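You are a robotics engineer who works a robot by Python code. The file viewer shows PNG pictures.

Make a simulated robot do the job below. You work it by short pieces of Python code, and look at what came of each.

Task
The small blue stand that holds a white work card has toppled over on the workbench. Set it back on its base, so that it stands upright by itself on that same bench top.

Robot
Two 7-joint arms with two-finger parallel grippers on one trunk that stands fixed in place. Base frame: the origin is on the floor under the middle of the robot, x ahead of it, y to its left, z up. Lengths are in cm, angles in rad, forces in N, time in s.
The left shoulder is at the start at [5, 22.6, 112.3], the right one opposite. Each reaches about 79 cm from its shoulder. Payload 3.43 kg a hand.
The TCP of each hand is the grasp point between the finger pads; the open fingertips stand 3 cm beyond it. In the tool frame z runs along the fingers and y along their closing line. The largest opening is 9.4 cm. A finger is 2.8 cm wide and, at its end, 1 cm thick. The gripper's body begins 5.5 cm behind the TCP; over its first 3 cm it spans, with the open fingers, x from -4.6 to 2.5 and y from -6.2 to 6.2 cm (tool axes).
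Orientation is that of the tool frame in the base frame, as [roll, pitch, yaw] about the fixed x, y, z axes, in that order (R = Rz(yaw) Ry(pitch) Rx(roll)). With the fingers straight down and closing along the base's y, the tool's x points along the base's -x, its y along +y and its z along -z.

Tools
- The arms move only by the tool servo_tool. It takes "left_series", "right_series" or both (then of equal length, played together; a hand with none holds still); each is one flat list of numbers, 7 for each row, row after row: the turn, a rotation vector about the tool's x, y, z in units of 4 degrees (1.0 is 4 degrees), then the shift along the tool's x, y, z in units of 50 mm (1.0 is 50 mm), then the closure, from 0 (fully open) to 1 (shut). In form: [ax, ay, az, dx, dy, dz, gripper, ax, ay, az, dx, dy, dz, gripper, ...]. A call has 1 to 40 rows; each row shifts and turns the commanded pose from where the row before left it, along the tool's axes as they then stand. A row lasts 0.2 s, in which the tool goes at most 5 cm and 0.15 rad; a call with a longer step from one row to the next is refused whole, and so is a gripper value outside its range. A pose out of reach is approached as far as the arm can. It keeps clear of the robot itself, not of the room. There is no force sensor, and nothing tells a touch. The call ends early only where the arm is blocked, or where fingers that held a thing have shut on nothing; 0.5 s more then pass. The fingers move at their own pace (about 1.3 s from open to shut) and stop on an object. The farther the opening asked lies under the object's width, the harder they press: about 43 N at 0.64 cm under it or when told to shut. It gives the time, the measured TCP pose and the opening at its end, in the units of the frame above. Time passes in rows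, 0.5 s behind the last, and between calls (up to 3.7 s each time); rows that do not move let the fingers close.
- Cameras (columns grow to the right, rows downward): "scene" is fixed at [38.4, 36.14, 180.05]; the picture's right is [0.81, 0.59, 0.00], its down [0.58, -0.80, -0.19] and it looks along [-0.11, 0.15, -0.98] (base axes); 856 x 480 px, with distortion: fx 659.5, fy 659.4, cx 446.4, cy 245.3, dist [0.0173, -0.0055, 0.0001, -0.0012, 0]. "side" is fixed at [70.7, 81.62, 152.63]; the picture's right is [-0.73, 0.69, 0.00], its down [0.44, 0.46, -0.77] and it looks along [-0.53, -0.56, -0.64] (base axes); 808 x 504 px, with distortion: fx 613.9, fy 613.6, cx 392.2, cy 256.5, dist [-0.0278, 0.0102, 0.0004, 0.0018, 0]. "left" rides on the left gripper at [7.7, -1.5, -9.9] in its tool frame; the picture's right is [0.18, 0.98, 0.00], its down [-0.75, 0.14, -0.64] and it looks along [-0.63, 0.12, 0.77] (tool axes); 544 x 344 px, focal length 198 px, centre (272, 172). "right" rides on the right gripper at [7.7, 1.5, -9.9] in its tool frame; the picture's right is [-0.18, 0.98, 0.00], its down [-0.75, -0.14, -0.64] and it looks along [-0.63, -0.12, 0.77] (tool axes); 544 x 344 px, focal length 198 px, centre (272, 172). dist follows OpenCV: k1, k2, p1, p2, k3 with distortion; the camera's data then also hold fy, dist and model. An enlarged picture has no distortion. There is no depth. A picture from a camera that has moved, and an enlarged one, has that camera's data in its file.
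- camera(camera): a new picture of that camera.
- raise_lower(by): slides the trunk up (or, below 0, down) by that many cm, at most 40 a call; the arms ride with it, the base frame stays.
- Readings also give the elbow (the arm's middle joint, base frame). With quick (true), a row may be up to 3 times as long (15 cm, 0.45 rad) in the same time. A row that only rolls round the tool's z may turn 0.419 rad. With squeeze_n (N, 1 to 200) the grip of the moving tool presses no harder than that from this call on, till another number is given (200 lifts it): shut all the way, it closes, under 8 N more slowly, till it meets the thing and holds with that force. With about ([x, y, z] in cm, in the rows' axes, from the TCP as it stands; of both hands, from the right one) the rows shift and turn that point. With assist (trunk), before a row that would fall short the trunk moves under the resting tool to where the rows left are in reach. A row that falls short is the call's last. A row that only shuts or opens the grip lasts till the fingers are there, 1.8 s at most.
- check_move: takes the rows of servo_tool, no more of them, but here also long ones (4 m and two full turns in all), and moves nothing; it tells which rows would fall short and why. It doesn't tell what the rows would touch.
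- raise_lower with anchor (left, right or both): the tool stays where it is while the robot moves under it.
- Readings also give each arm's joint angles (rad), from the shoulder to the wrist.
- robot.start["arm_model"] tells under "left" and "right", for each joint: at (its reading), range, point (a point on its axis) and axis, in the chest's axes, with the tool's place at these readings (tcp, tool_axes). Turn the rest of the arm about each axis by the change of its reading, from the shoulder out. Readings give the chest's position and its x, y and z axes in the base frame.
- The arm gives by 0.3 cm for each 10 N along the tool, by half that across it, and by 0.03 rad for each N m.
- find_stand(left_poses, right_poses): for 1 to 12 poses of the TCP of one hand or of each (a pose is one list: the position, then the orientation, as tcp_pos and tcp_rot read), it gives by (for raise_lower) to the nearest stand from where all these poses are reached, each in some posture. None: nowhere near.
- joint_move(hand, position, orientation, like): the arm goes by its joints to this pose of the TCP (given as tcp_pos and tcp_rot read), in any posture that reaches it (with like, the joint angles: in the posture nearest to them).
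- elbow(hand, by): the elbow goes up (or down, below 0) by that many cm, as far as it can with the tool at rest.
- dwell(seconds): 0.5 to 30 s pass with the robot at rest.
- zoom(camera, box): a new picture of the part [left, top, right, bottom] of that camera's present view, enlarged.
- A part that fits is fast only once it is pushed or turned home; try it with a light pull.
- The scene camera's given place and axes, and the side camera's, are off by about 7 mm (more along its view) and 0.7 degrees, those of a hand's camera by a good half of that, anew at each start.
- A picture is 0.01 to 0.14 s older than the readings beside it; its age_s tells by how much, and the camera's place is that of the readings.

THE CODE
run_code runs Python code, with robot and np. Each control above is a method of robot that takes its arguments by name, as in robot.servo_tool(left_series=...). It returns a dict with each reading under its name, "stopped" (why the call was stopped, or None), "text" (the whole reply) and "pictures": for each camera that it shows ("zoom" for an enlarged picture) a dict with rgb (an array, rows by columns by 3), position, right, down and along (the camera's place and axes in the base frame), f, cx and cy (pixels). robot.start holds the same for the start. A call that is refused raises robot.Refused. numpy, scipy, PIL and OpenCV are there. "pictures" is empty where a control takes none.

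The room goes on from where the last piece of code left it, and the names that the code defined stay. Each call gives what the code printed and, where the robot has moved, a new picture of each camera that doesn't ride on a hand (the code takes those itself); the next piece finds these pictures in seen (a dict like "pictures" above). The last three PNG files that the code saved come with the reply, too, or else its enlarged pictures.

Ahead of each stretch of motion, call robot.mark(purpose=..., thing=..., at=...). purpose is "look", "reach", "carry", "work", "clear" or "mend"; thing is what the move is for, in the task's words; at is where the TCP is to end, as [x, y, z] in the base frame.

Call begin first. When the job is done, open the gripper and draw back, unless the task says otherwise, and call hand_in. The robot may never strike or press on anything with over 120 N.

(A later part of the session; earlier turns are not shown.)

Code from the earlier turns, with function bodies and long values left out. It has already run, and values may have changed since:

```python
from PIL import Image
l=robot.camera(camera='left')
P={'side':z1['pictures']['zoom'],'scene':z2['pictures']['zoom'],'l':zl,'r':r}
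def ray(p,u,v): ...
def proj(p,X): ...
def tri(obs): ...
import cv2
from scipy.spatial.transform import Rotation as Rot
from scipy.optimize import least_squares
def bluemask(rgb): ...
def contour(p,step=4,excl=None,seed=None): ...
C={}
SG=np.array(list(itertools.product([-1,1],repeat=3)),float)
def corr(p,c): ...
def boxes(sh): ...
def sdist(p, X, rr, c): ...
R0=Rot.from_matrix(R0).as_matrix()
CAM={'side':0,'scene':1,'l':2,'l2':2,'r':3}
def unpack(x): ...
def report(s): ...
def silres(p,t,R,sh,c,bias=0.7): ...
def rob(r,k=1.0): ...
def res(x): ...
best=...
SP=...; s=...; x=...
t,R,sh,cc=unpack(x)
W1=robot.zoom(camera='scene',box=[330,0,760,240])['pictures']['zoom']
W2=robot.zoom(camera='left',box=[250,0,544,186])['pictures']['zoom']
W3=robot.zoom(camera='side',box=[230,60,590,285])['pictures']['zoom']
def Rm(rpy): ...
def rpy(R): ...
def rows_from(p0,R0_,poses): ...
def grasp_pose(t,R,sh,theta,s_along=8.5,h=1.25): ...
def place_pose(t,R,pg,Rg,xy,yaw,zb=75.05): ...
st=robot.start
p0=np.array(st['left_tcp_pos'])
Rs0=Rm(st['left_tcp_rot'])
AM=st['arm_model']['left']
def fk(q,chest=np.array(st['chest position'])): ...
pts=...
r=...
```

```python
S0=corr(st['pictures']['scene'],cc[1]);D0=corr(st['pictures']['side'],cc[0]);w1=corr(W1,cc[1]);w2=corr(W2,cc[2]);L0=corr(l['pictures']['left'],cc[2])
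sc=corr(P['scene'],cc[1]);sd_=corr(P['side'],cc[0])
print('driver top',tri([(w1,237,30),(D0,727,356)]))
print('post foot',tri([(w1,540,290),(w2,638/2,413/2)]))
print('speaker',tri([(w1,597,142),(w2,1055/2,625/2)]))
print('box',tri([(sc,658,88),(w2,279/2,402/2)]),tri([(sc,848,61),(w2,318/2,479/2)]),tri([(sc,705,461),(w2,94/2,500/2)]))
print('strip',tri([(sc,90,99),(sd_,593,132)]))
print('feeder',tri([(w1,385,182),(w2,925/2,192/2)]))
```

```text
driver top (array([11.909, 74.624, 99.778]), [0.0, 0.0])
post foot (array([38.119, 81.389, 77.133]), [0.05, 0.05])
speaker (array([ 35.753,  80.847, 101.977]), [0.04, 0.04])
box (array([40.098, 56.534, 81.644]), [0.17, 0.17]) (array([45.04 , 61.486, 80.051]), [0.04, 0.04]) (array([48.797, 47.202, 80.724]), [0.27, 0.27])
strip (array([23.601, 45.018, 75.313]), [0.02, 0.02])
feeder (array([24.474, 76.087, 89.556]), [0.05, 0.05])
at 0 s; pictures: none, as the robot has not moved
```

```python
def ease(u): u=np.clip(u,0,1);return u*u*(3-2*u)
def slerp(A,B,u): return A@Rot.from_rotvec(Rot.from_matrix(A.T@B).as_rotvec()*u).as_matrix()
def line(pa,Ra,pb,Rb,n,ga,gb):
    return [(pa+(pb-pa)*ease(i/n),slerp(Ra,Rb,ease(i/n)),ga+(gb-ga)*ease(i/n)) for i in range(1,n+1)]
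def stepmax(rows):
    a=np.array(rows).reshape(-1,7);return np.linalg.norm(a[:,:3],axis=1).max()*np.radians(4),np.linalg.norm(a[:,3:6],axis=1).max()*5
pg,Rg=grasp_pose(t,R,sh,np.radians(45))
ppre=pg+[0,0,7]
rows=rows_from(p0,Rs0,line(p0,Rs0,ppre,Rg,12,0,0.55));print(stepmax(rows))
ck=robot.check_move(left_series=rows)['text'];print(ck)
if 'every row' in ck:
    robot.mark(purpose='reach',thing='blue card stand',at=[float(v) for v in pg])
    r1=robot.servo_tool(left_series=rows);print(r1['text'],ppre,rpy(Rg))
    l3=robot.camera(camera='left')['pictures']['left']
    Image.fromarray(l3['rgb']).resize((1088,688)).save('l.png')
```

```text
(np.float64(0.10886607593361823), np.float64(3.363213286172257))
every row is in reach
time_s: 2.8
left_tcp_pos: [31.63, 43.86, 86.19]
left_tcp_rot: [-3.14, 0.799, -2.748]
left_width: 4.28
left_joint angles: [0.833, 1.871, -1.574, 2.416, 0.091, -0.824, 1.77]
left_elbow: [-0.12, 52.32, 117.36]
right_tcp_pos: [33.99, 6.92, 120.94]
right_tcp_rot: [3.139, 0.0, -3.141]
right_width: 9.42
right_joint angles: [2.096, -0.021, -1.258, 1.325, -1.096, 1.948, -1.618]
right_elbow: [31.02, -20.01, 128.17]
left joints allow a turn about the tool's z of: [6.109, -2.443]
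trunk travel left (down, up): [-15.1, 11.6]
chest position: [-0.05, -0.05, 112.42]
chest axes: [[1.0, 0.0, 0.0], [0.0, 1.0, 0.0], [0.0, 0.0, 1.0]] [31.567 43.751 86.262] [ 3.136  0.793 -2.753]
at 3 s; pictures: scene, side, l.png
```

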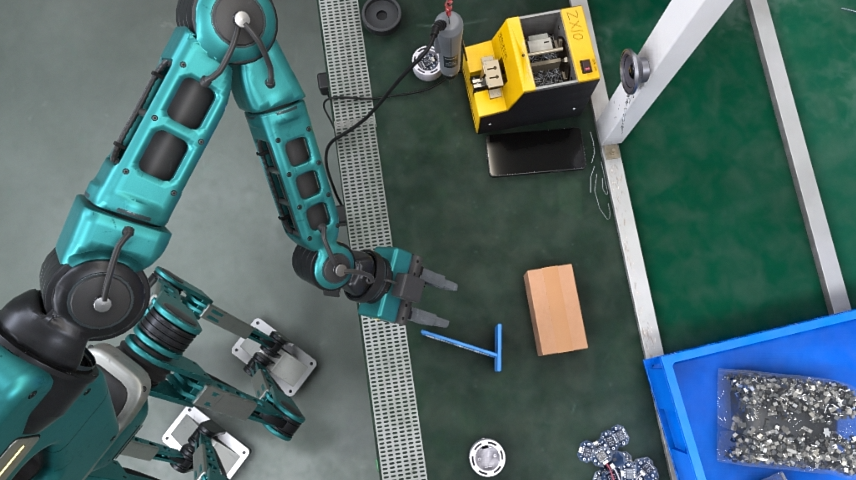

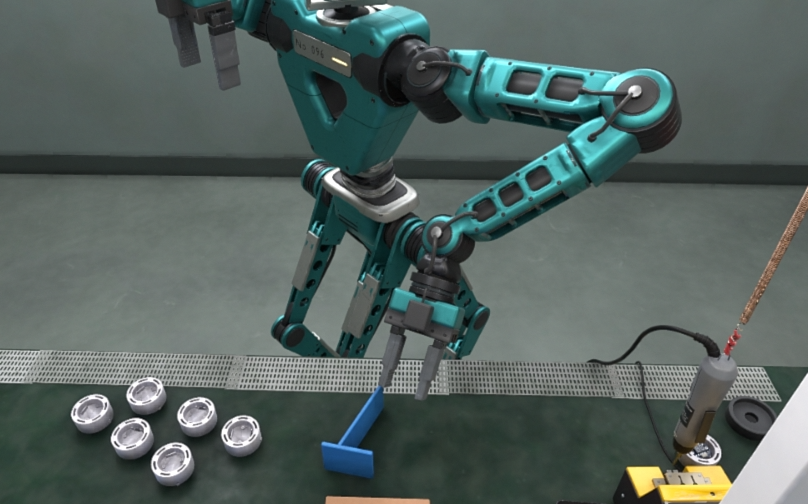

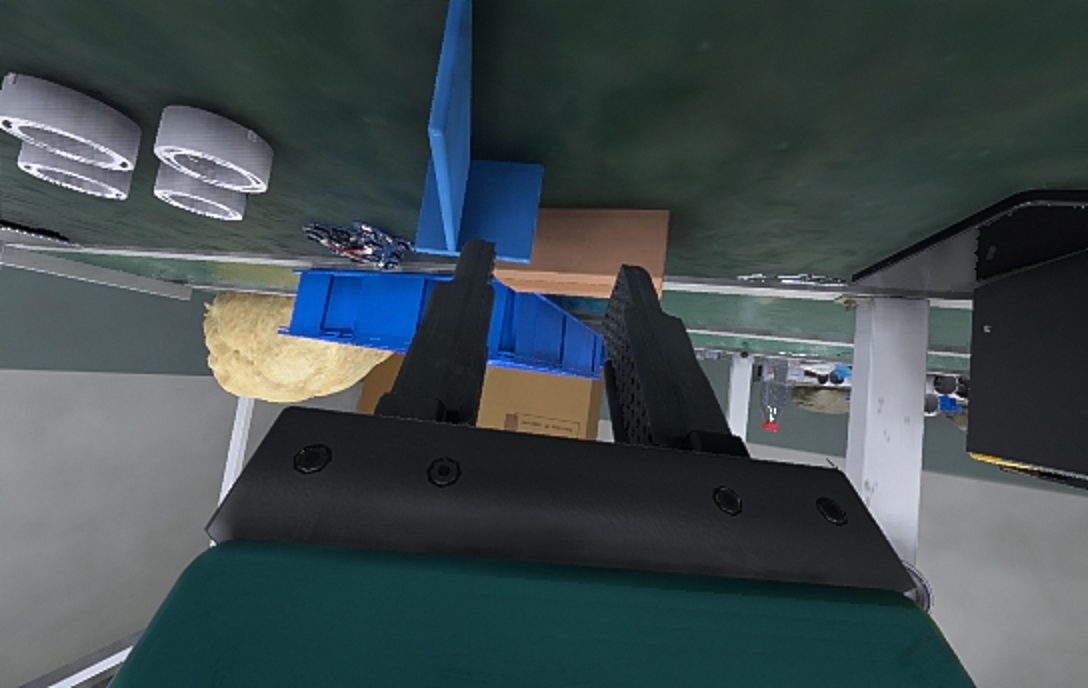

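```python
P2={}
P2['side']=robot.zoom(camera='side',box=[290,375,420,490])['pictures']['zoom']
P2['scene']=robot.zoom(camera='scene',box=[400,300,540,385])['pictures']['zoom']
P2['l']=robot.zoom(camera='left',box=[140,0,370,145])['pictures']['zoom']
P2['r']=robot.zoom(camera='right',box=[390,0,510,76])['pictures']['zoom']
C2={}
C2['side']=contour(P2['side'],6)
C2['scene']=contour(P2['scene'],6)
C2['l']=contour(P2['l'],5,seed=(235,240),excl=lambda c:(c[:,1]>278)&(c[:,0]>205)&(c[:,0]<262))
C2['r']=contour(P2['r'],5)
ims=[]
for k in C2:
    im=P2[k]['rgb'].copy()
    for u,v in C2[k]: cv2.circle(im,(int(u),int(v)),1,(255,0,0),-1)
    ims.append(cv2.resize(im,(720,450)))
Image.fromarray(np.vstack([np.hstack(ims[:2]),np.hstack(ims[2:4])])).save('c.png')
```

```text
at 3 s; pictures: c.png
```

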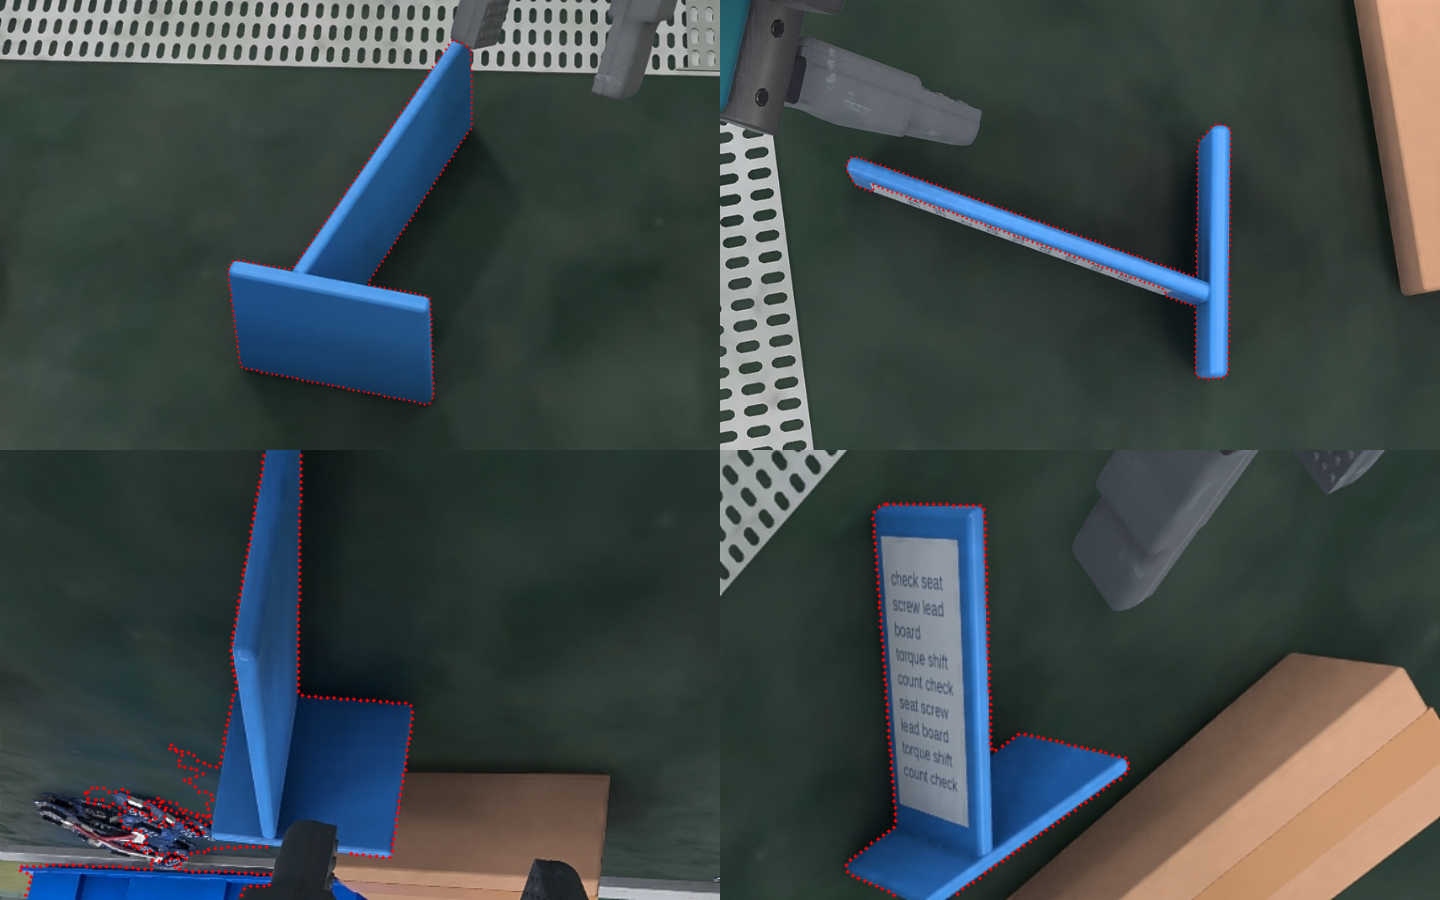

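```python
c=C2['l']*[720/544,450/344]
keep=((c[:,1]<290)&(c[:,0]>215))|((c[:,0]>345)&(c[:,1]<412))|((c[:,0]>220)&(c[:,0]<250)&(c[:,1]>385)&(c[:,1]<396))
C2['l']=C2['l'][keep]
h,w=P2['scene']['rgb'].shape[:2];c=C2['scene']*[720/w,450/h]
C2['scene']=C2['scene'][~((c[:,0]>145)&(c[:,0]<458)&(c[:,1]>165+(c[:,0]-130)*0.355))]
def unpack2(x): return x[39:42],Rot.from_rotvec(x[42:45]).as_matrix()@R0
def res2(x):
    t,R,sh,cc=unpack(x);t2,R2=unpack2(x);out=[res(x[:39])]
    for k in C2: out.append(rob(silres(corr(P2[k],cc[CAM[k]]+(x[45:51] if k=='l' else 0)),t2,R2,sh,C2[k])/SP,2))
    out.append([(t[2]-t2[2])/0.02,(R[2,2]-R2[2,2])/0.002,R[2,0]/0.003,R2[2,0]/0.003]);out.append(x[45:51]/[.04,.04,.04,.002,.002,.002])
    return np.concatenate(out)
def fitpose(Pd,Cd,t0,Rr0,sps=(30,6,1.5)):
    y=np.r_[t0,0,0,0]
    for sp in sps:
        f=lambda y:np.concatenate([rob(silres(corr(Pd[k],cc[CAM[k]]),y[:3],Rot.from_rotvec(y[3:]).as_matrix()@Rr0,sh,Cd[k])/sp,2) for k in Cd])
        y=least_squares(f,y,x_scale='jac',max_nfev=50).x
    tt,RR=y[:3],Rot.from_rotvec(y[3:]).as_matrix()@Rr0
    for k in Cd:
        r=silres(corr(Pd[k],cc[CAM[k]]),tt,RR,sh,Cd[k]);print(k,'median abs px',np.median(abs(r)).round(2),'outliers',(abs(r)>3).sum(),'of',len(r))
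    return tt,RR
t2,R2=fitpose(P2,C2,t+[4.5,-3.2,0],R)
X=np.r_[x,t2,Rot.from_matrix(R2@R0.T).as_rotvec(),np.zeros(6)]
for SP in (5,1.5):
    s=least_squares(res2,X,x_scale='jac',max_nfev=40);X=s.x
report(s);t,R,sh,cc=unpack(X);t2,R2=unpack2(X);print(t2,R2,X[45:])
for k in C2:
    r=silres(corr(P2[k],cc[CAM[k]]+(X[45:51] if k=='l' else 0)),t2,R2,sh,C2[k]);print(k,r.mean(),r.std(),(abs(r)>2).sum())
pg2,Rg2=grasp_pose(t2,R2,sh,np.radians(45));print(pg2,rpy(Rg2),Rg.T@(pg2-pg))
```

```text
side median abs px 0.3 outliers 3 of 205
scene median abs px 0.39 outliers 0 of 180
l median abs px 1.98 outliers 14 of 131
r median abs px 0.27 outliers 0 of 178
t [39.149 48.245 78.13 ] [0.126 0.177 0.152]
[[-0.622  0.007 -0.783]
 [ 0.783  0.006 -0.622]
 [ 0.    -1.    -0.01 ]] [0.002 0.002 0.003]
shape [ 7.033  6.024  0.63  12.243  5.831  0.525 -1.26   0.279  0.221] [0.028 0.039 0.018 0.048 0.051 0.011 0.008 0.001 0.021]
[[ 0.423  0.365 -0.214 -0.005 -0.001  0.002]
 [ 0.361  0.152 -0.202  0.004  0.009 -0.003]
 [-0.167  0.072  0.292  0.001 -0.005  0.002]
 [ 0.07   0.149 -0.372 -0.003  0.004  0.003]]
rms 0.2522576906247333
low base [75.114 75.116 75.116 75.117] low panel [75.101 75.101 75.21  75.21 ]
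[43.907 44.756 78.139] [[-0.566  0.008 -0.824]
 [ 0.824  0.006 -0.566]
 [ 0.001 -1.    -0.01 ]] [ 0.01   0.004 -0.004 -0.     0.001  0.   ]
side -0.13335232914808512 1.046638404391673 3
scene -0.035276022027907916 0.27282641939693836 0
l -0.03040959584388408 0.345762968793183 0
r 0.017647550511734878 0.24692500168643264 0
[36.291 40.833 79.306] [ 3.137  0.795 -2.822] [-2.323 -4.504  2.27 ]
at 3 s; pictures: none, as the robot has not moved
```

```python
pa=ppre;pb=pg2+[0,0,4.2];n=7;path=[]
for i in range(1,n+1):
    u=i/n;a=ease(u/0.75);b=ease((u-0.35)/0.65)
    path.append((np.r_[pa[:2]+(pb-pa)[:2]*a,pa[2]+(pb-pa)[2]*b],slerp(Rg,Rg2,a),0.55))
rows=rows_from(ppre,Rg,path);print(stepmax(rows))
ck=robot.check_move(left_series=rows)['text'];print(ck)
def state(r): return np.array(r['left_tcp_pos']),Rm(r['left_tcp_rot'])
def err(r,p,Rr):
    pm,Rmm=state(r);print('err',pm-p,Rot.from_matrix(Rmm@Rr.T).as_rotvec(),'width',r['left_width'],'stopped',r['stopped'],r['left_joint angles'])
def overlay(p,k,tt,RR,size=(720,450)):
    q=corr(p,cc[CAM[k]]);im=cv2.resize(p['rgb'],size,interpolation=cv2.INTER_CUBIC);sx=np.array(size)/p['rgb'].shape[1::-1]
    s_=sh.copy();s_[8]=0
    for B in boxes(s_)[:2]:
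        uv=proj(q,B@RR.T+tt)*sx
        for i in range(8):
            for j in range(i):
                if abs(SG[i]-SG[j]).sum()==2: cv2.line(im,tuple(int(v) for v in uv[i]),tuple(int(v) for v in uv[j]),(255,60,60),1,cv2.LINE_AA)
    return im
def views(tt,RR,bx):
    Pd={k:robot.zoom(camera={'l':'left','r':'right'}.get(k,k),box=b)['pictures']['zoom'] for k,b in bx.items()}
    ims=[overlay(Pd[k],k,tt,RR) for k in Pd]
    Image.fromarray(np.vstack([np.hstack(ims[:2]),np.hstack(ims[2:4])])).save('v.png');return Pd
if 'every row' in ck:
    robot.mark(purpose='reach',thing='blue card stand',at=[float(v) for v in pg2])
    r2=robot.servo_tool(left_series=rows);err(r2,pb,Rg2)
    BX={'side':[270,370,450,485],'scene':[390,290,550,385],'l':[140,30,400,194],'r':[390,0,510,76]}
    Pd=views(t2,R2,BX)
```

```text
(np.float64(0.019611350548576004), np.float64(1.5675496707821637))
every row is in reach
err [ 0.049 -0.063 -0.036] [ 0.002  0.    -0.005] width 4.28 stopped None [0.813, 1.644, -1.517, 2.306, 0.124, -0.895, 1.698]
at 5 s; pictures: scene, side, v.png
```

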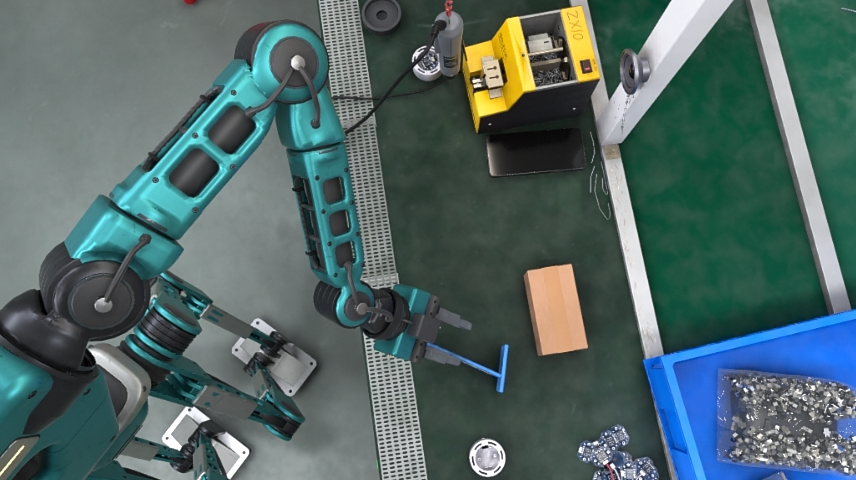

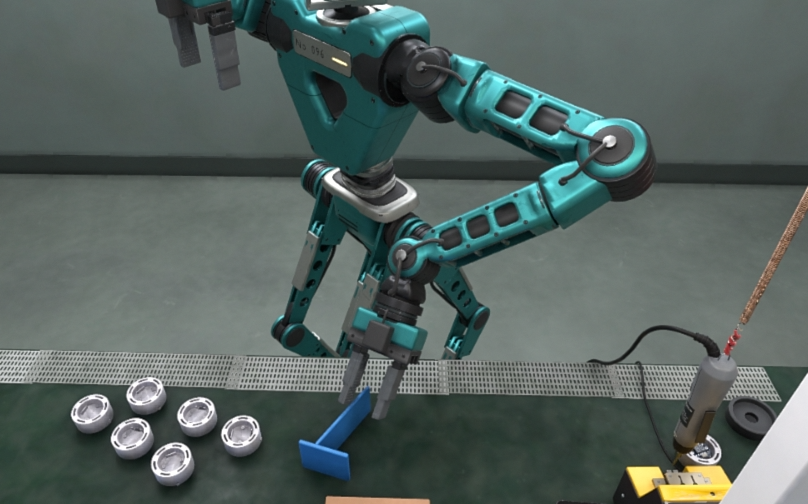

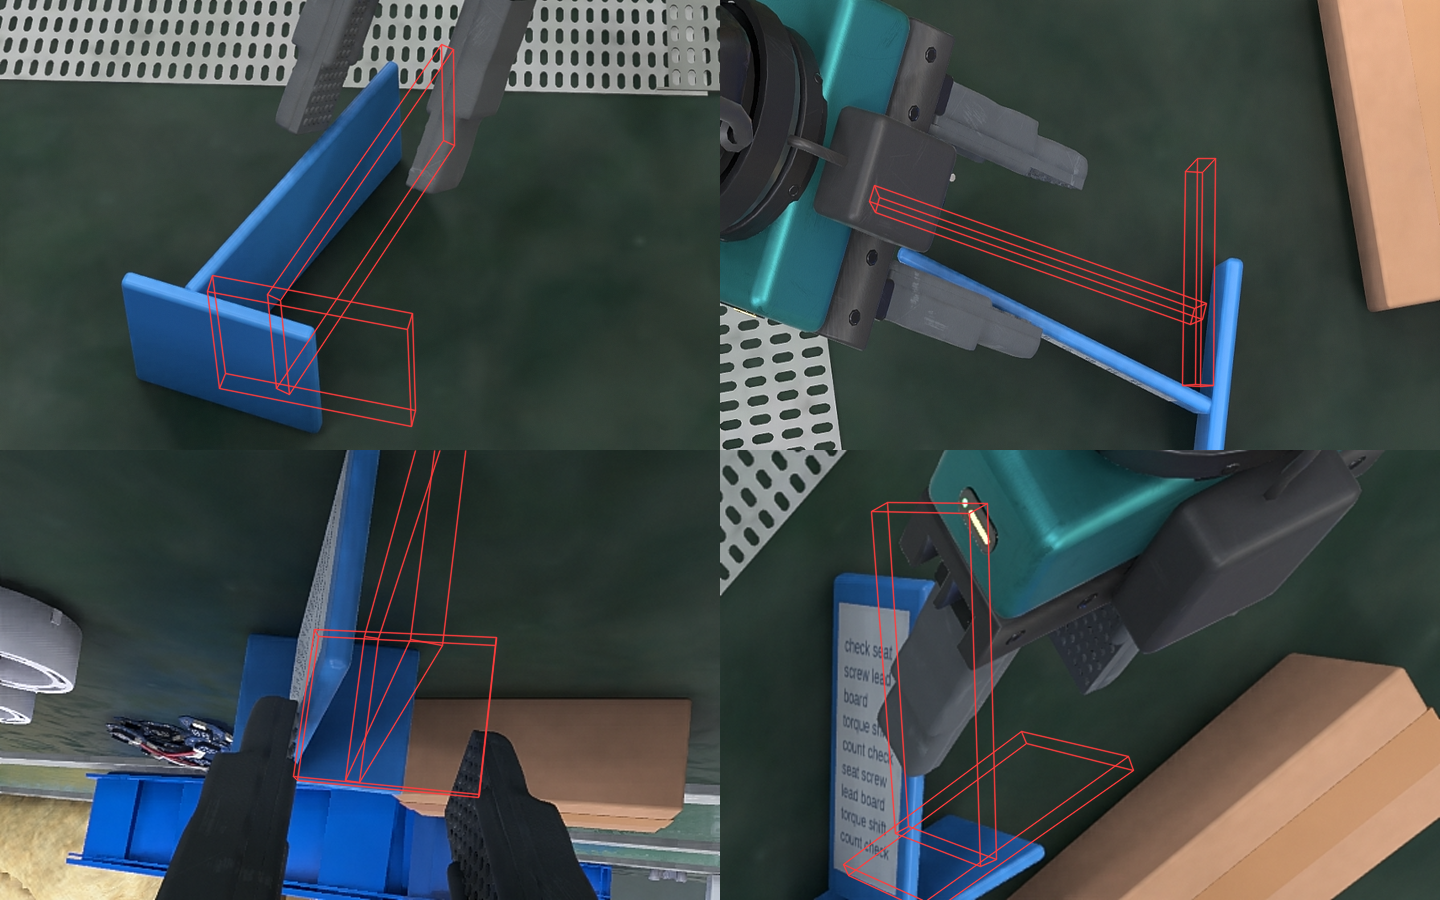

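```python
print(r2['time_s'])
BX={'side':[270,375,450,490],'scene':[390,305,550,400],'l':[140,30,400,194],'r':[385,12,505,88]}
P3={k:robot.zoom(camera={'l':'left','r':'right'}.get(k,k),box=b) for k,b in BX.items()}
print(P3['l']['text'])
P3={k:v['pictures']['zoom'] for k,v in P3.items()}
print('mask change l',(bluemask(P3['l']['rgb'])!=bluemask(Pd['l']['rgb']))[:180,180:330].sum())
C3={}
def sc_(p,c): h,w=p['rgb'].shape[:2];return c*[720/w,450/h]
C3['side']=contour(P3['side'],6)
C3['scene']=contour(P3['scene'],6,seed=(600,350))
C3['l']=contour(P3['l'],4,seed=(285,200))
C3['r']=contour(P3['r'],5,seed=(215,250))
ims=[]
for k in C3:
    im=P3[k]['rgb'].copy()
    for u,v in C3[k]: cv2.circle(im,(int(u),int(v)),1,(255,0,0),-1)
    ims.append(cv2.resize(im,(720,450)))
Image.fromarray(np.vstack([np.hstack(ims[:2]),np.hstack(ims[2:4])])).save('c.png')
Image.fromarray(robot.camera(camera='scene')['pictures']['scene']['rgb']).save('s.png')
```

```text
4.9
2.09 times; it has an f, cx and cy of its own
mask change l 44
at 5 s; pictures: c.png, s.png
```

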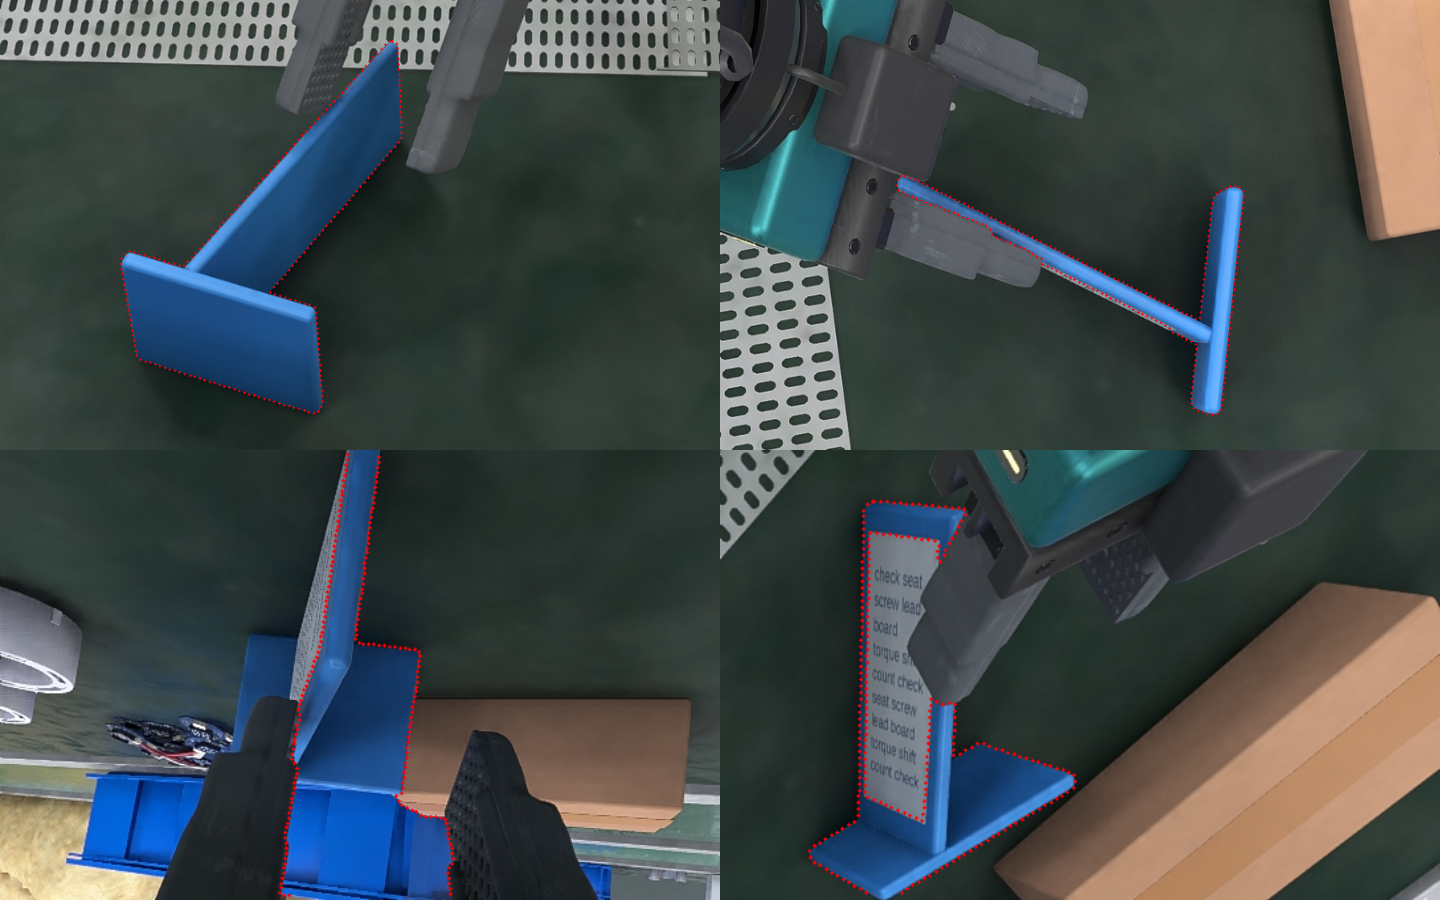

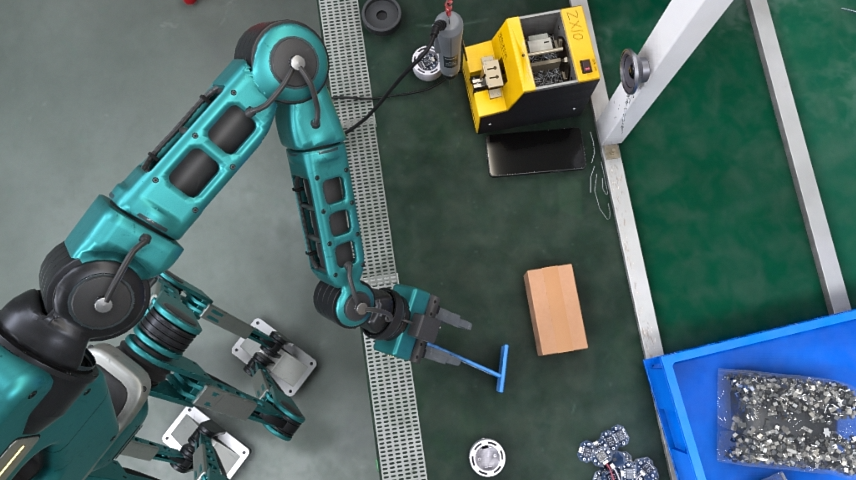

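```python
c=sc_(P3['l'],C3['l']);C3['l']=C3['l'][(c[:,0]>354)&(c[:,1]<338)]
c=sc_(P3['scene'],C3['scene']);C3['scene']=C3['scene'][(c[:,0]>460)|((c[:,0]>215)&(c[:,1]<183+(c[:,0]-183)*0.5))]
c=sc_(P3['r'],C3['r']);C3['r']=C3['r'][~((c[:,0]>147-(c[:,1]-80)*0.015)&(c[:,1]>68)&(c[:,1]<378)&((c[:,0]<222)|(c[:,1]<262)))]
t3,R3=fitpose(P3,C3,t2+[2.3,-2,0],Rot.from_rotvec([0,0,-0.1]).as_matrix()@R2)
print(t3,R3)
pm,Rmm=state(r2)
pg3,Rg3=grasp_pose(t3,R3,sh,np.radians(45));print(pg3,rpy(Rg3),'in tool',Rmm.T@(pg3-pm))
for sa in (5,6,7,8,9,12):
    e,_=grasp_pose(t3,R3,sh,0,sa,sh[4]/2);print(sa,Rmm.T@(e-pm))
q=[corr(P3[k],cc[CAM[k]]) for k in ('side','scene','r')]
def uv(p,u,v): h,w=p['rgb'].shape[:2];return (p,u*w/720,v*h/450)
ft,e=tri([uv(q[0],407,165),uv(q[1],363,119),uv(q[2],397,173)]);print('fingertip corner',ft,e,Rmm.T@(ft-pm))
```

```text
side median abs px 0.25 outliers 0 of 205
scene median abs px 0.29 outliers 0 of 149
l median abs px 1.58 outliers 0 of 76
r median abs px 0.2 outliers 0 of 145
[46.22  42.601 78.147] [[-0.472  0.008 -0.882]
 [ 0.882  0.006 -0.472]
 [ 0.002 -1.    -0.01 ]]
[38.219 39.539 79.311] [ 3.135  0.795 -2.933] in tool [ 1.982 -1.779  3.905]
5 [-1.658 -2.143  5.187]
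6 [-0.954 -2.038  4.484]
7 [-0.25  -1.933  3.781]
8 [ 0.453 -1.828  3.078]
9 [ 1.157 -1.723  2.376]
12 [ 3.267 -1.408  0.267]
fingertip corner [38.651 44.014 82.506] [0.01, 0.05, 0.04] [-1.551  2.354  2.975]
at 5 s; pictures: none, as the robot has not moved
```

```python
pa=pb;n=6;path=[]
for i in range(1,n+1):
    u=i/n;a=ease(u/0.7);b=ease(u)
    path.append((np.r_[pa[:2]+(pg3-pa)[:2]*a,pa[2]+(pg3-pa)[2]*b],slerp(Rg2,Rg3,a),0.55+0.15*ease((u-0.4)/0.6)))
path.append((pg3,Rg3,1.0))
rows=rows_from(pb,Rg2,path);rows[-7:]=[0,0,0,0,0,0,1.0];print(stepmax(rows))
ck=robot.check_move(left_series=rows)['text'];print(ck)
if 'every row' in ck:
    robot.mark(purpose='reach',thing='blue card stand',at=[float(v) for v in pg3])
    r3=robot.servo_tool(left_series=rows);err(r3,pg3,Rg3)
    BX['l']=[130,70,430,260]
    P4=views(t3,R3,BX)
```

```text
(np.float64(0.03722106736358249), np.float64(1.278080187416712))
every row is in reach
err [ 0.161 -0.019 -0.151] [ 0.001 -0.001  0.   ] width 0.87 stopped None [0.764, 1.515, -1.543, 2.166, 0.01, -0.808, 1.707]
at 7 s; pictures: scene, side, v.png
```

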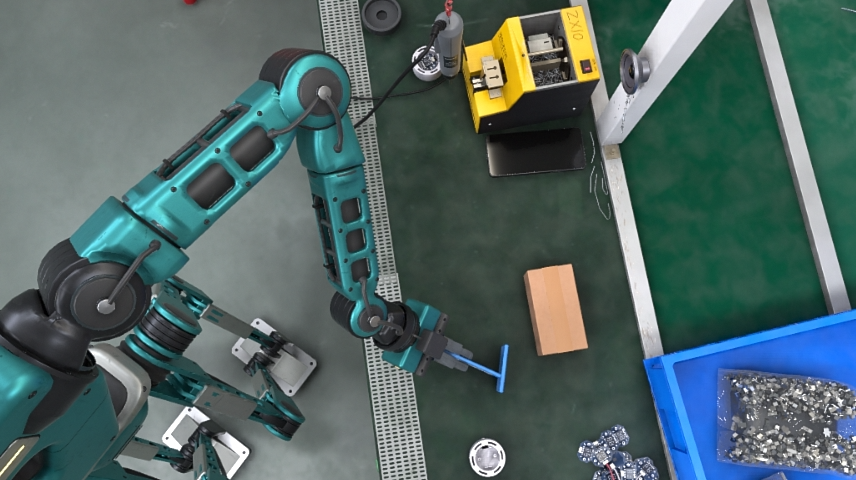

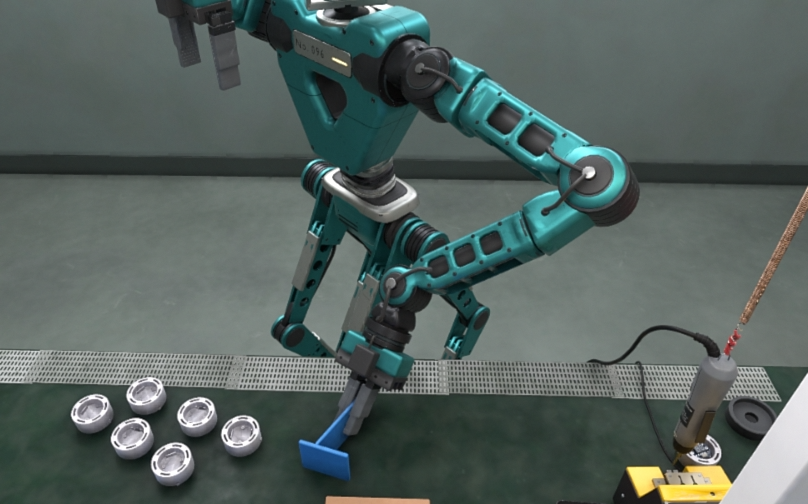

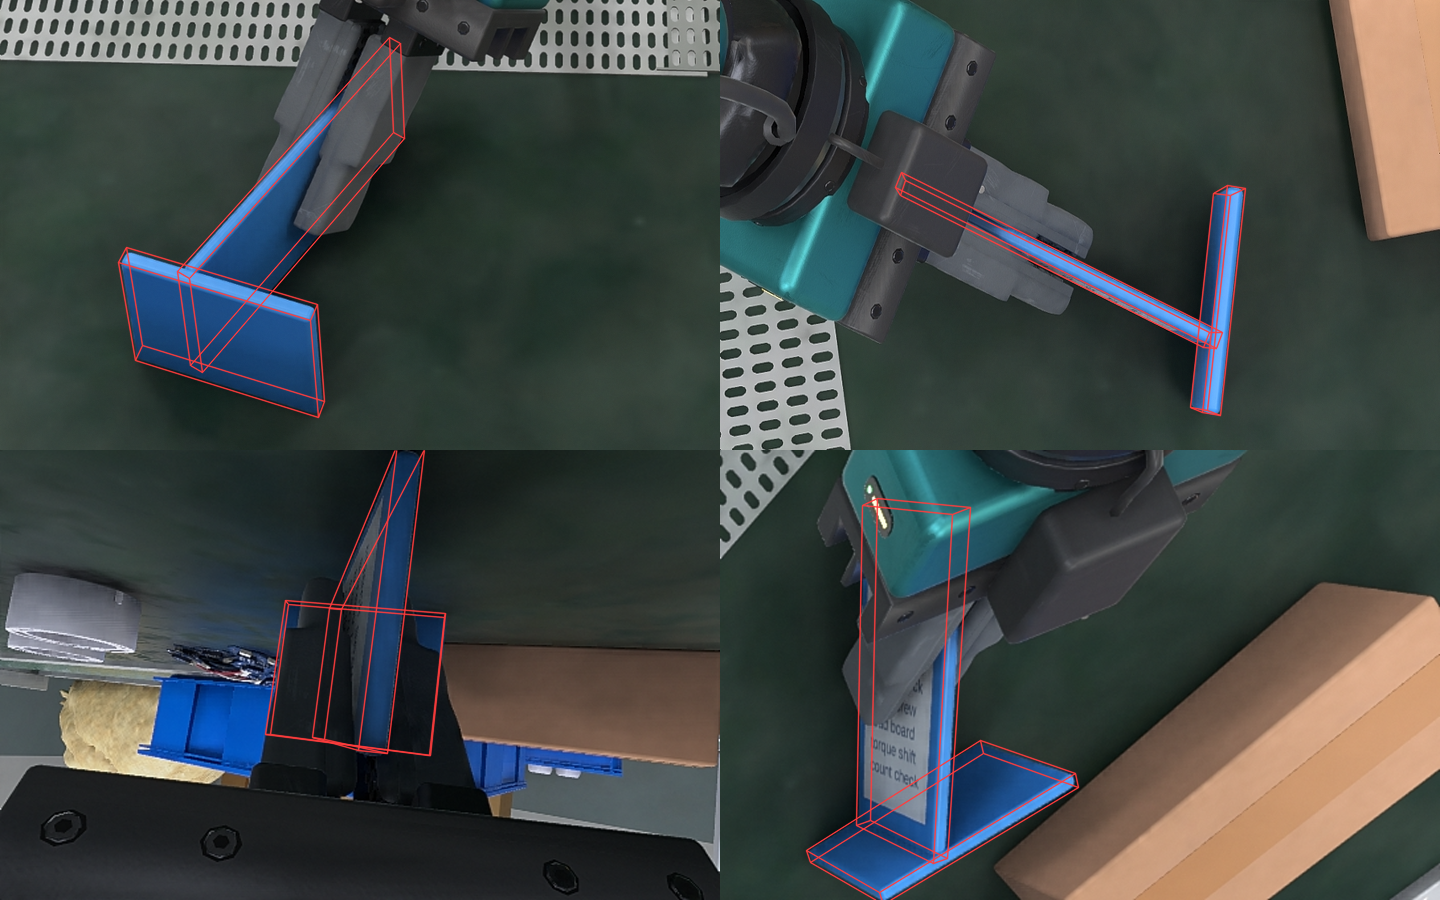

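```python
print(r3['text'])
a=robot.zoom(camera='scene',box=[425,335,495,380]);print(a['text'])
Image.fromarray(a['pictures']['zoom']['rgb']).save('a.png')
b=robot.zoom(camera='left',box=[200,110,370,230])['pictures']['zoom']
Image.fromarray((255*(b['rgb']/255)**0.5).astype(np.uint8)).resize((1088,688),Image.BICUBIC).save('b.png')
print(robot.camera(camera='left')['text'])
```

```text
time_s: 7.1
left_tcp_pos: [38.38, 39.52, 79.16]
left_tcp_rot: [3.134, 0.796, -2.934]
left_width: 0.87
left_joint angles: [0.764, 1.515, -1.543, 2.166, 0.01, -0.808, 1.707]
left_elbow: [7.72, 52.82, 109.74]
right_tcp_pos: [33.98, 6.92, 120.94]
right_tcp_rot: [3.139, 0.0, -3.14]
right_width: 9.42
right_joint angles: [2.098, -0.021, -1.258, 1.325, -1.096, 1.948, -1.618]
right_elbow: [31.02, -20.01, 128.17]
left joints allow a turn about the tool's z of: [4.712, -1.222]
trunk travel left (down, up): [-15.1, 11.6]
chest position: [-0.05, -0.05, 112.42]
chest axes: [[1.0, 0.0, 0.0], [0.0, 1.0, 0.0], [0.0, 0.0, 1.0]]
10.66 times; it has an f, cx and cy of its own
taken
at 7 s; pictures: a.png, b.png
```

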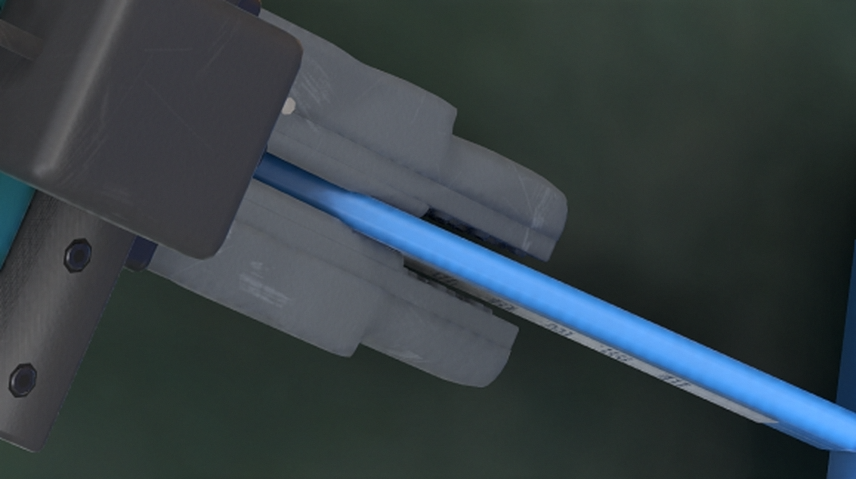

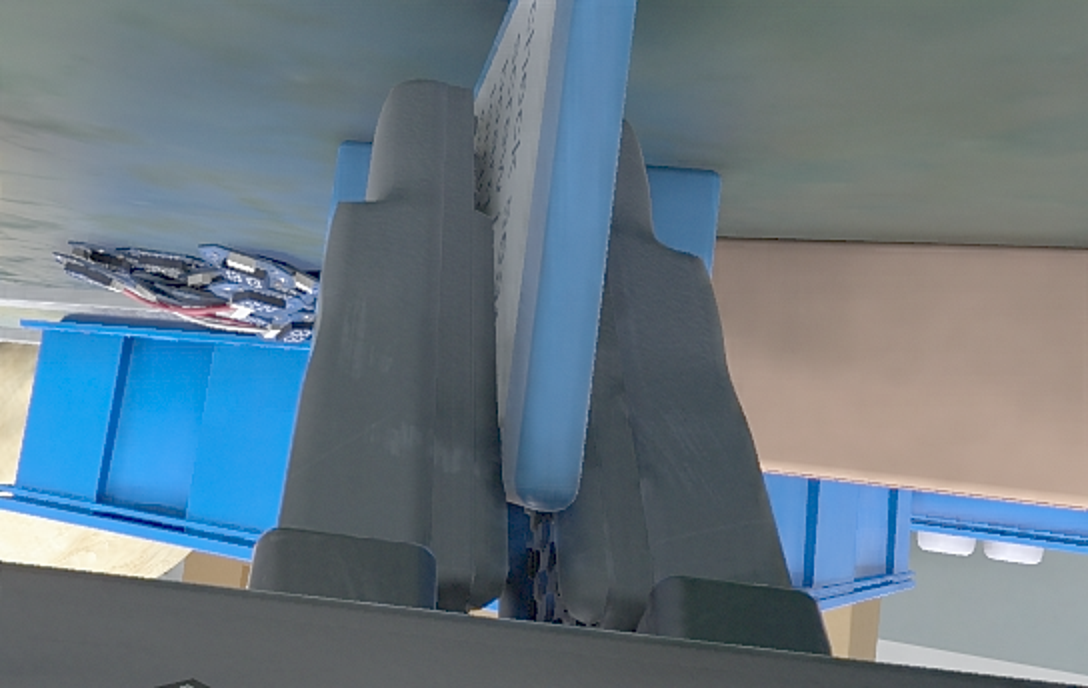

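```python
pm,Rmm=state(r3)
th_,Rh=Rmm.T@(t3-pm),Rmm.T@R3      # stand in the tool frame
ZB=75.12
s0=sh.copy();s0[8]=0;VS=np.vstack(boxes(s0)[:2])@Rh.T+th_
def carry(yaw,xy=(38,43),n=20,hover=1.2):
    pp,Rp=place_pose(t3,R3,pm,Rmm,xy,np.radians(yaw),ZB);path=[]
    for i in range(1,n+1):
        u=i/n;b=ease((u-0.06)/0.94);Q=slerp(Rmm,Rp,b)
        cl=2.3*ease(u/0.25)+(hover-2.3)*ease((u-0.3)/0.7)
        z=ZB+cl-(VS@Q.T)[:,2].min()
        path.append((np.r_[pm[:2]+(pp-pm)[:2]*b,z],Q,1.0))
    return pp,Rp,path
for yaw in (0,15,30):
    pp,Rp,path=carry(yaw)
    rows=rows_from(pm,Rmm,path+[(pp,Rp,1),(pp-5*Rp[:,2]+[0,0,9],Rp,.4)])
    print(yaw,pp,Rp[:,2],stepmax(rows[:140]),robot.check_move(left_series=rows)['text'])
    print('  nearest to box face',67.6-max(((VS@Q.T+p)[:,:2]@[0.74,0.67]).max() for p,Q,g in path))
print([round(float(p[2]),1) for p,Q,g in path])
```

```text
0 [38.503 44.387 83.475] [-0.531 -0.504 -0.681] (np.float64(0.12602258983825917), np.float64(1.0220321881889647)) every row is in reach
  nearest to box face 3.0367233143199854
15 [38.126 44.47  83.475] [-0.383 -0.625 -0.681] (np.float64(0.12738259515233316), np.float64(1.0369173740824749)) every row is in reach
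  nearest to box face 3.171993093655061
30 [37.742 44.453 83.475] [-0.208 -0.702 -0.681] (np.float64(0.13134317599138215), np.float64(1.0463304350837512)) every row is in reach
  nearest to box face 3.326915744546554
[79.4, 80.0, 81.0, 82.0, 82.9, 83.5, 84.3, 84.9, 85.5, 86.0, 86.3, 86.4, 86.4, 86.2, 85.9, 85.6, 85.3, 85.0, 84.8, 84.7]
at 7 s; pictures: scene, side
```

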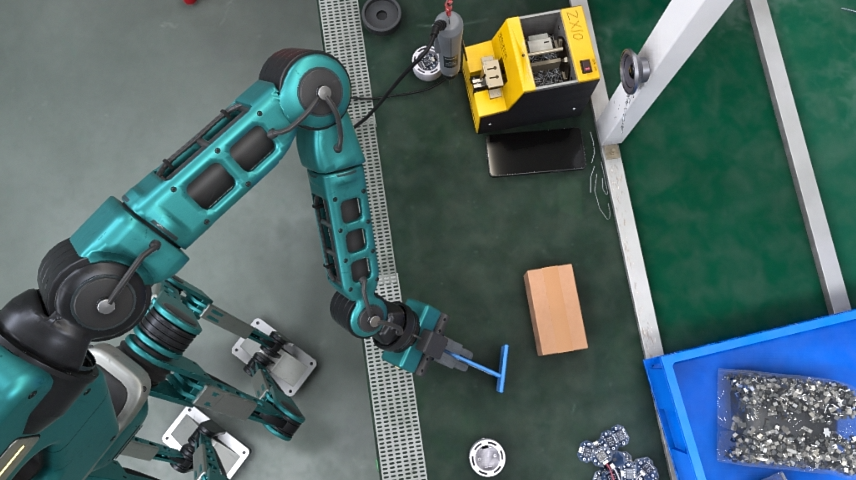

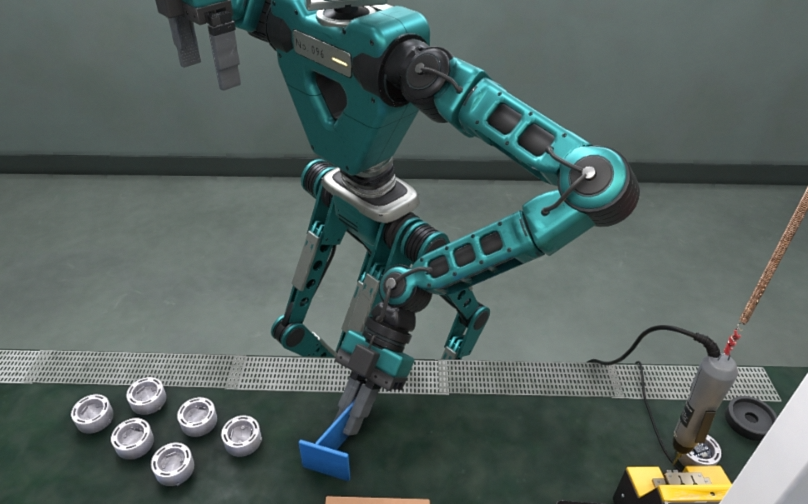

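```python
pp,Rp,path=carry(25,xy=(37.5,42.5))
rows=rows_from(pm,Rmm,path);print(stepmax(rows))
ck=robot.check_move(left_series=rows)['text'];print(ck)
if 'every row' in ck:
    robot.mark(purpose='carry',thing='blue card stand',at=[float(v) for v in pp])
    r4=robot.servo_tool(left_series=rows);err(r4,path[-1][0],Rp);print(r4['text'])
    p4,R4=state(r4);t5,R5=p4+R4@th_,R4@Rh;print(t5,R5)
    BX={'side':[280,350,460,465],'scene':[380,280,540,375],'l':[150,0,400,158],'r':[390,0,510,76]}
    P5=views(t5,R5,BX)
```

```text
(np.float64(0.12974611529660315), np.float64(1.0415641894941712))
every row is in reach
err [-0.069  0.09  -0.065] [-0.001  0.    -0.004] width 0.87 stopped None [1.038, 1.248, -1.337, 1.112, 2.239, -1.71, 0.592]
time_s: 11.5
left_tcp_pos: [37.3, 44.06, 84.61]
left_tcp_rot: [-2.757, -0.747, -2.487]
left_width: 0.87
left_joint angles: [1.038, 1.248, -1.337, 1.112, 2.239, -1.71, 0.592]
left_elbow: [15.24, 50.9, 106.77]
right_tcp_pos: [33.97, 6.92, 120.95]
right_tcp_rot: [3.139, 0.0, -3.14]
right_width: 9.42
right_joint angles: [2.098, -0.023, -1.258, 1.323, -1.096, 1.95, -1.62]
right_elbow: [31.02, -20.01, 128.17]
left joints allow a turn about the tool's z of: [3.665, -2.443]
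trunk travel left (down, up): [-15.1, 11.6]
chest position: [-0.05, -0.05, 112.37]
chest axes: [[1.0, 0.0, 0.0001], [0.0, 1.0, 0.0], [-0.0001, 0.0, 1.0]]
[37.423 42.583 76.256] [[-0.798 -0.603  0.   ]
 [ 0.603 -0.798  0.001]
 [-0.     0.001  1.   ]]
at 11 s; pictures: scene, side, v.png
```

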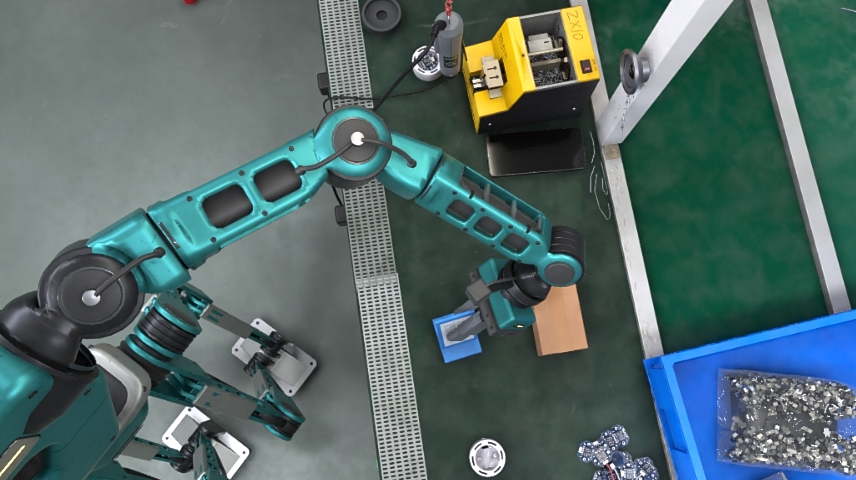

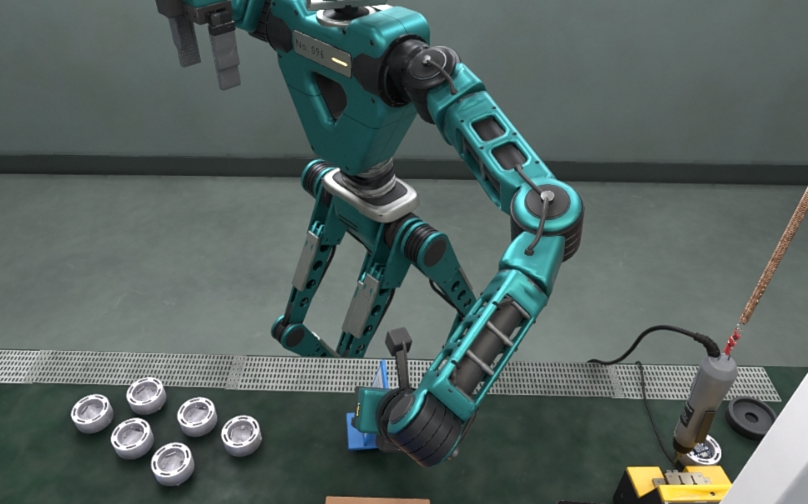

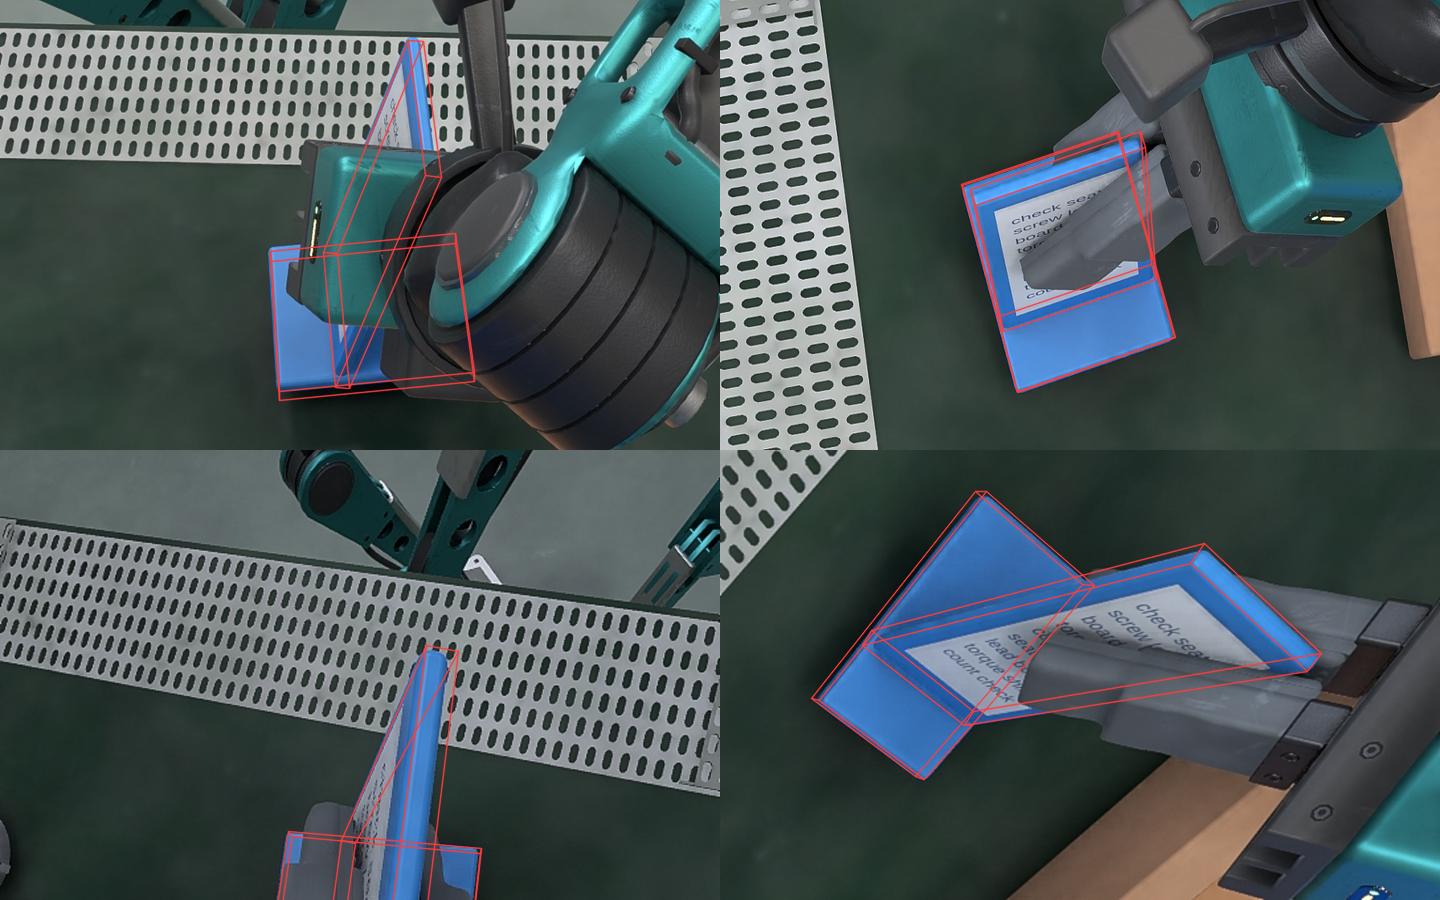

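```python
b2=robot.zoom(camera='left',box=[200,110,370,230])['pictures']['zoom']
dz=t5[2]-ZB+0.1
pe=p4-[0,0,dz]
rows=rows_from(p4,R4,line(p4,R4,pe,R4,4,1,1))
robot.mark(purpose='carry',thing='blue card stand',at=[float(v) for v in pe])
r5=robot.servo_tool(left_series=rows);err(r5,pe,R4)
p5,R5t=state(r5);t6,R6=p5+R5t@th_,R5t@Rh;print(t6,R6)
P6=views(t6,R6,BX)
b3=robot.zoom(camera='left',box=[200,110,370,230])['pictures']['zoom']
Image.fromarray(np.hstack([(255*(q['rgb']/255)**0.6).astype(np.uint8)[:,100:450] for q in (b,b2,b3)])).resize((1575,516)).save('b.png')
```

```text
err [ 0.16  -0.04   0.216] [-0.001  0.002  0.003] width 0.87 stopped None [1.019, 1.229, -1.34, 1.084, 2.236, -1.696, 0.567]
[37.571 42.538 75.237] [[-0.8   -0.6    0.002]
 [ 0.6   -0.8    0.002]
 [ 0.001  0.003  1.   ]]
at 12 s; pictures: scene, side, v.png, b.png
```

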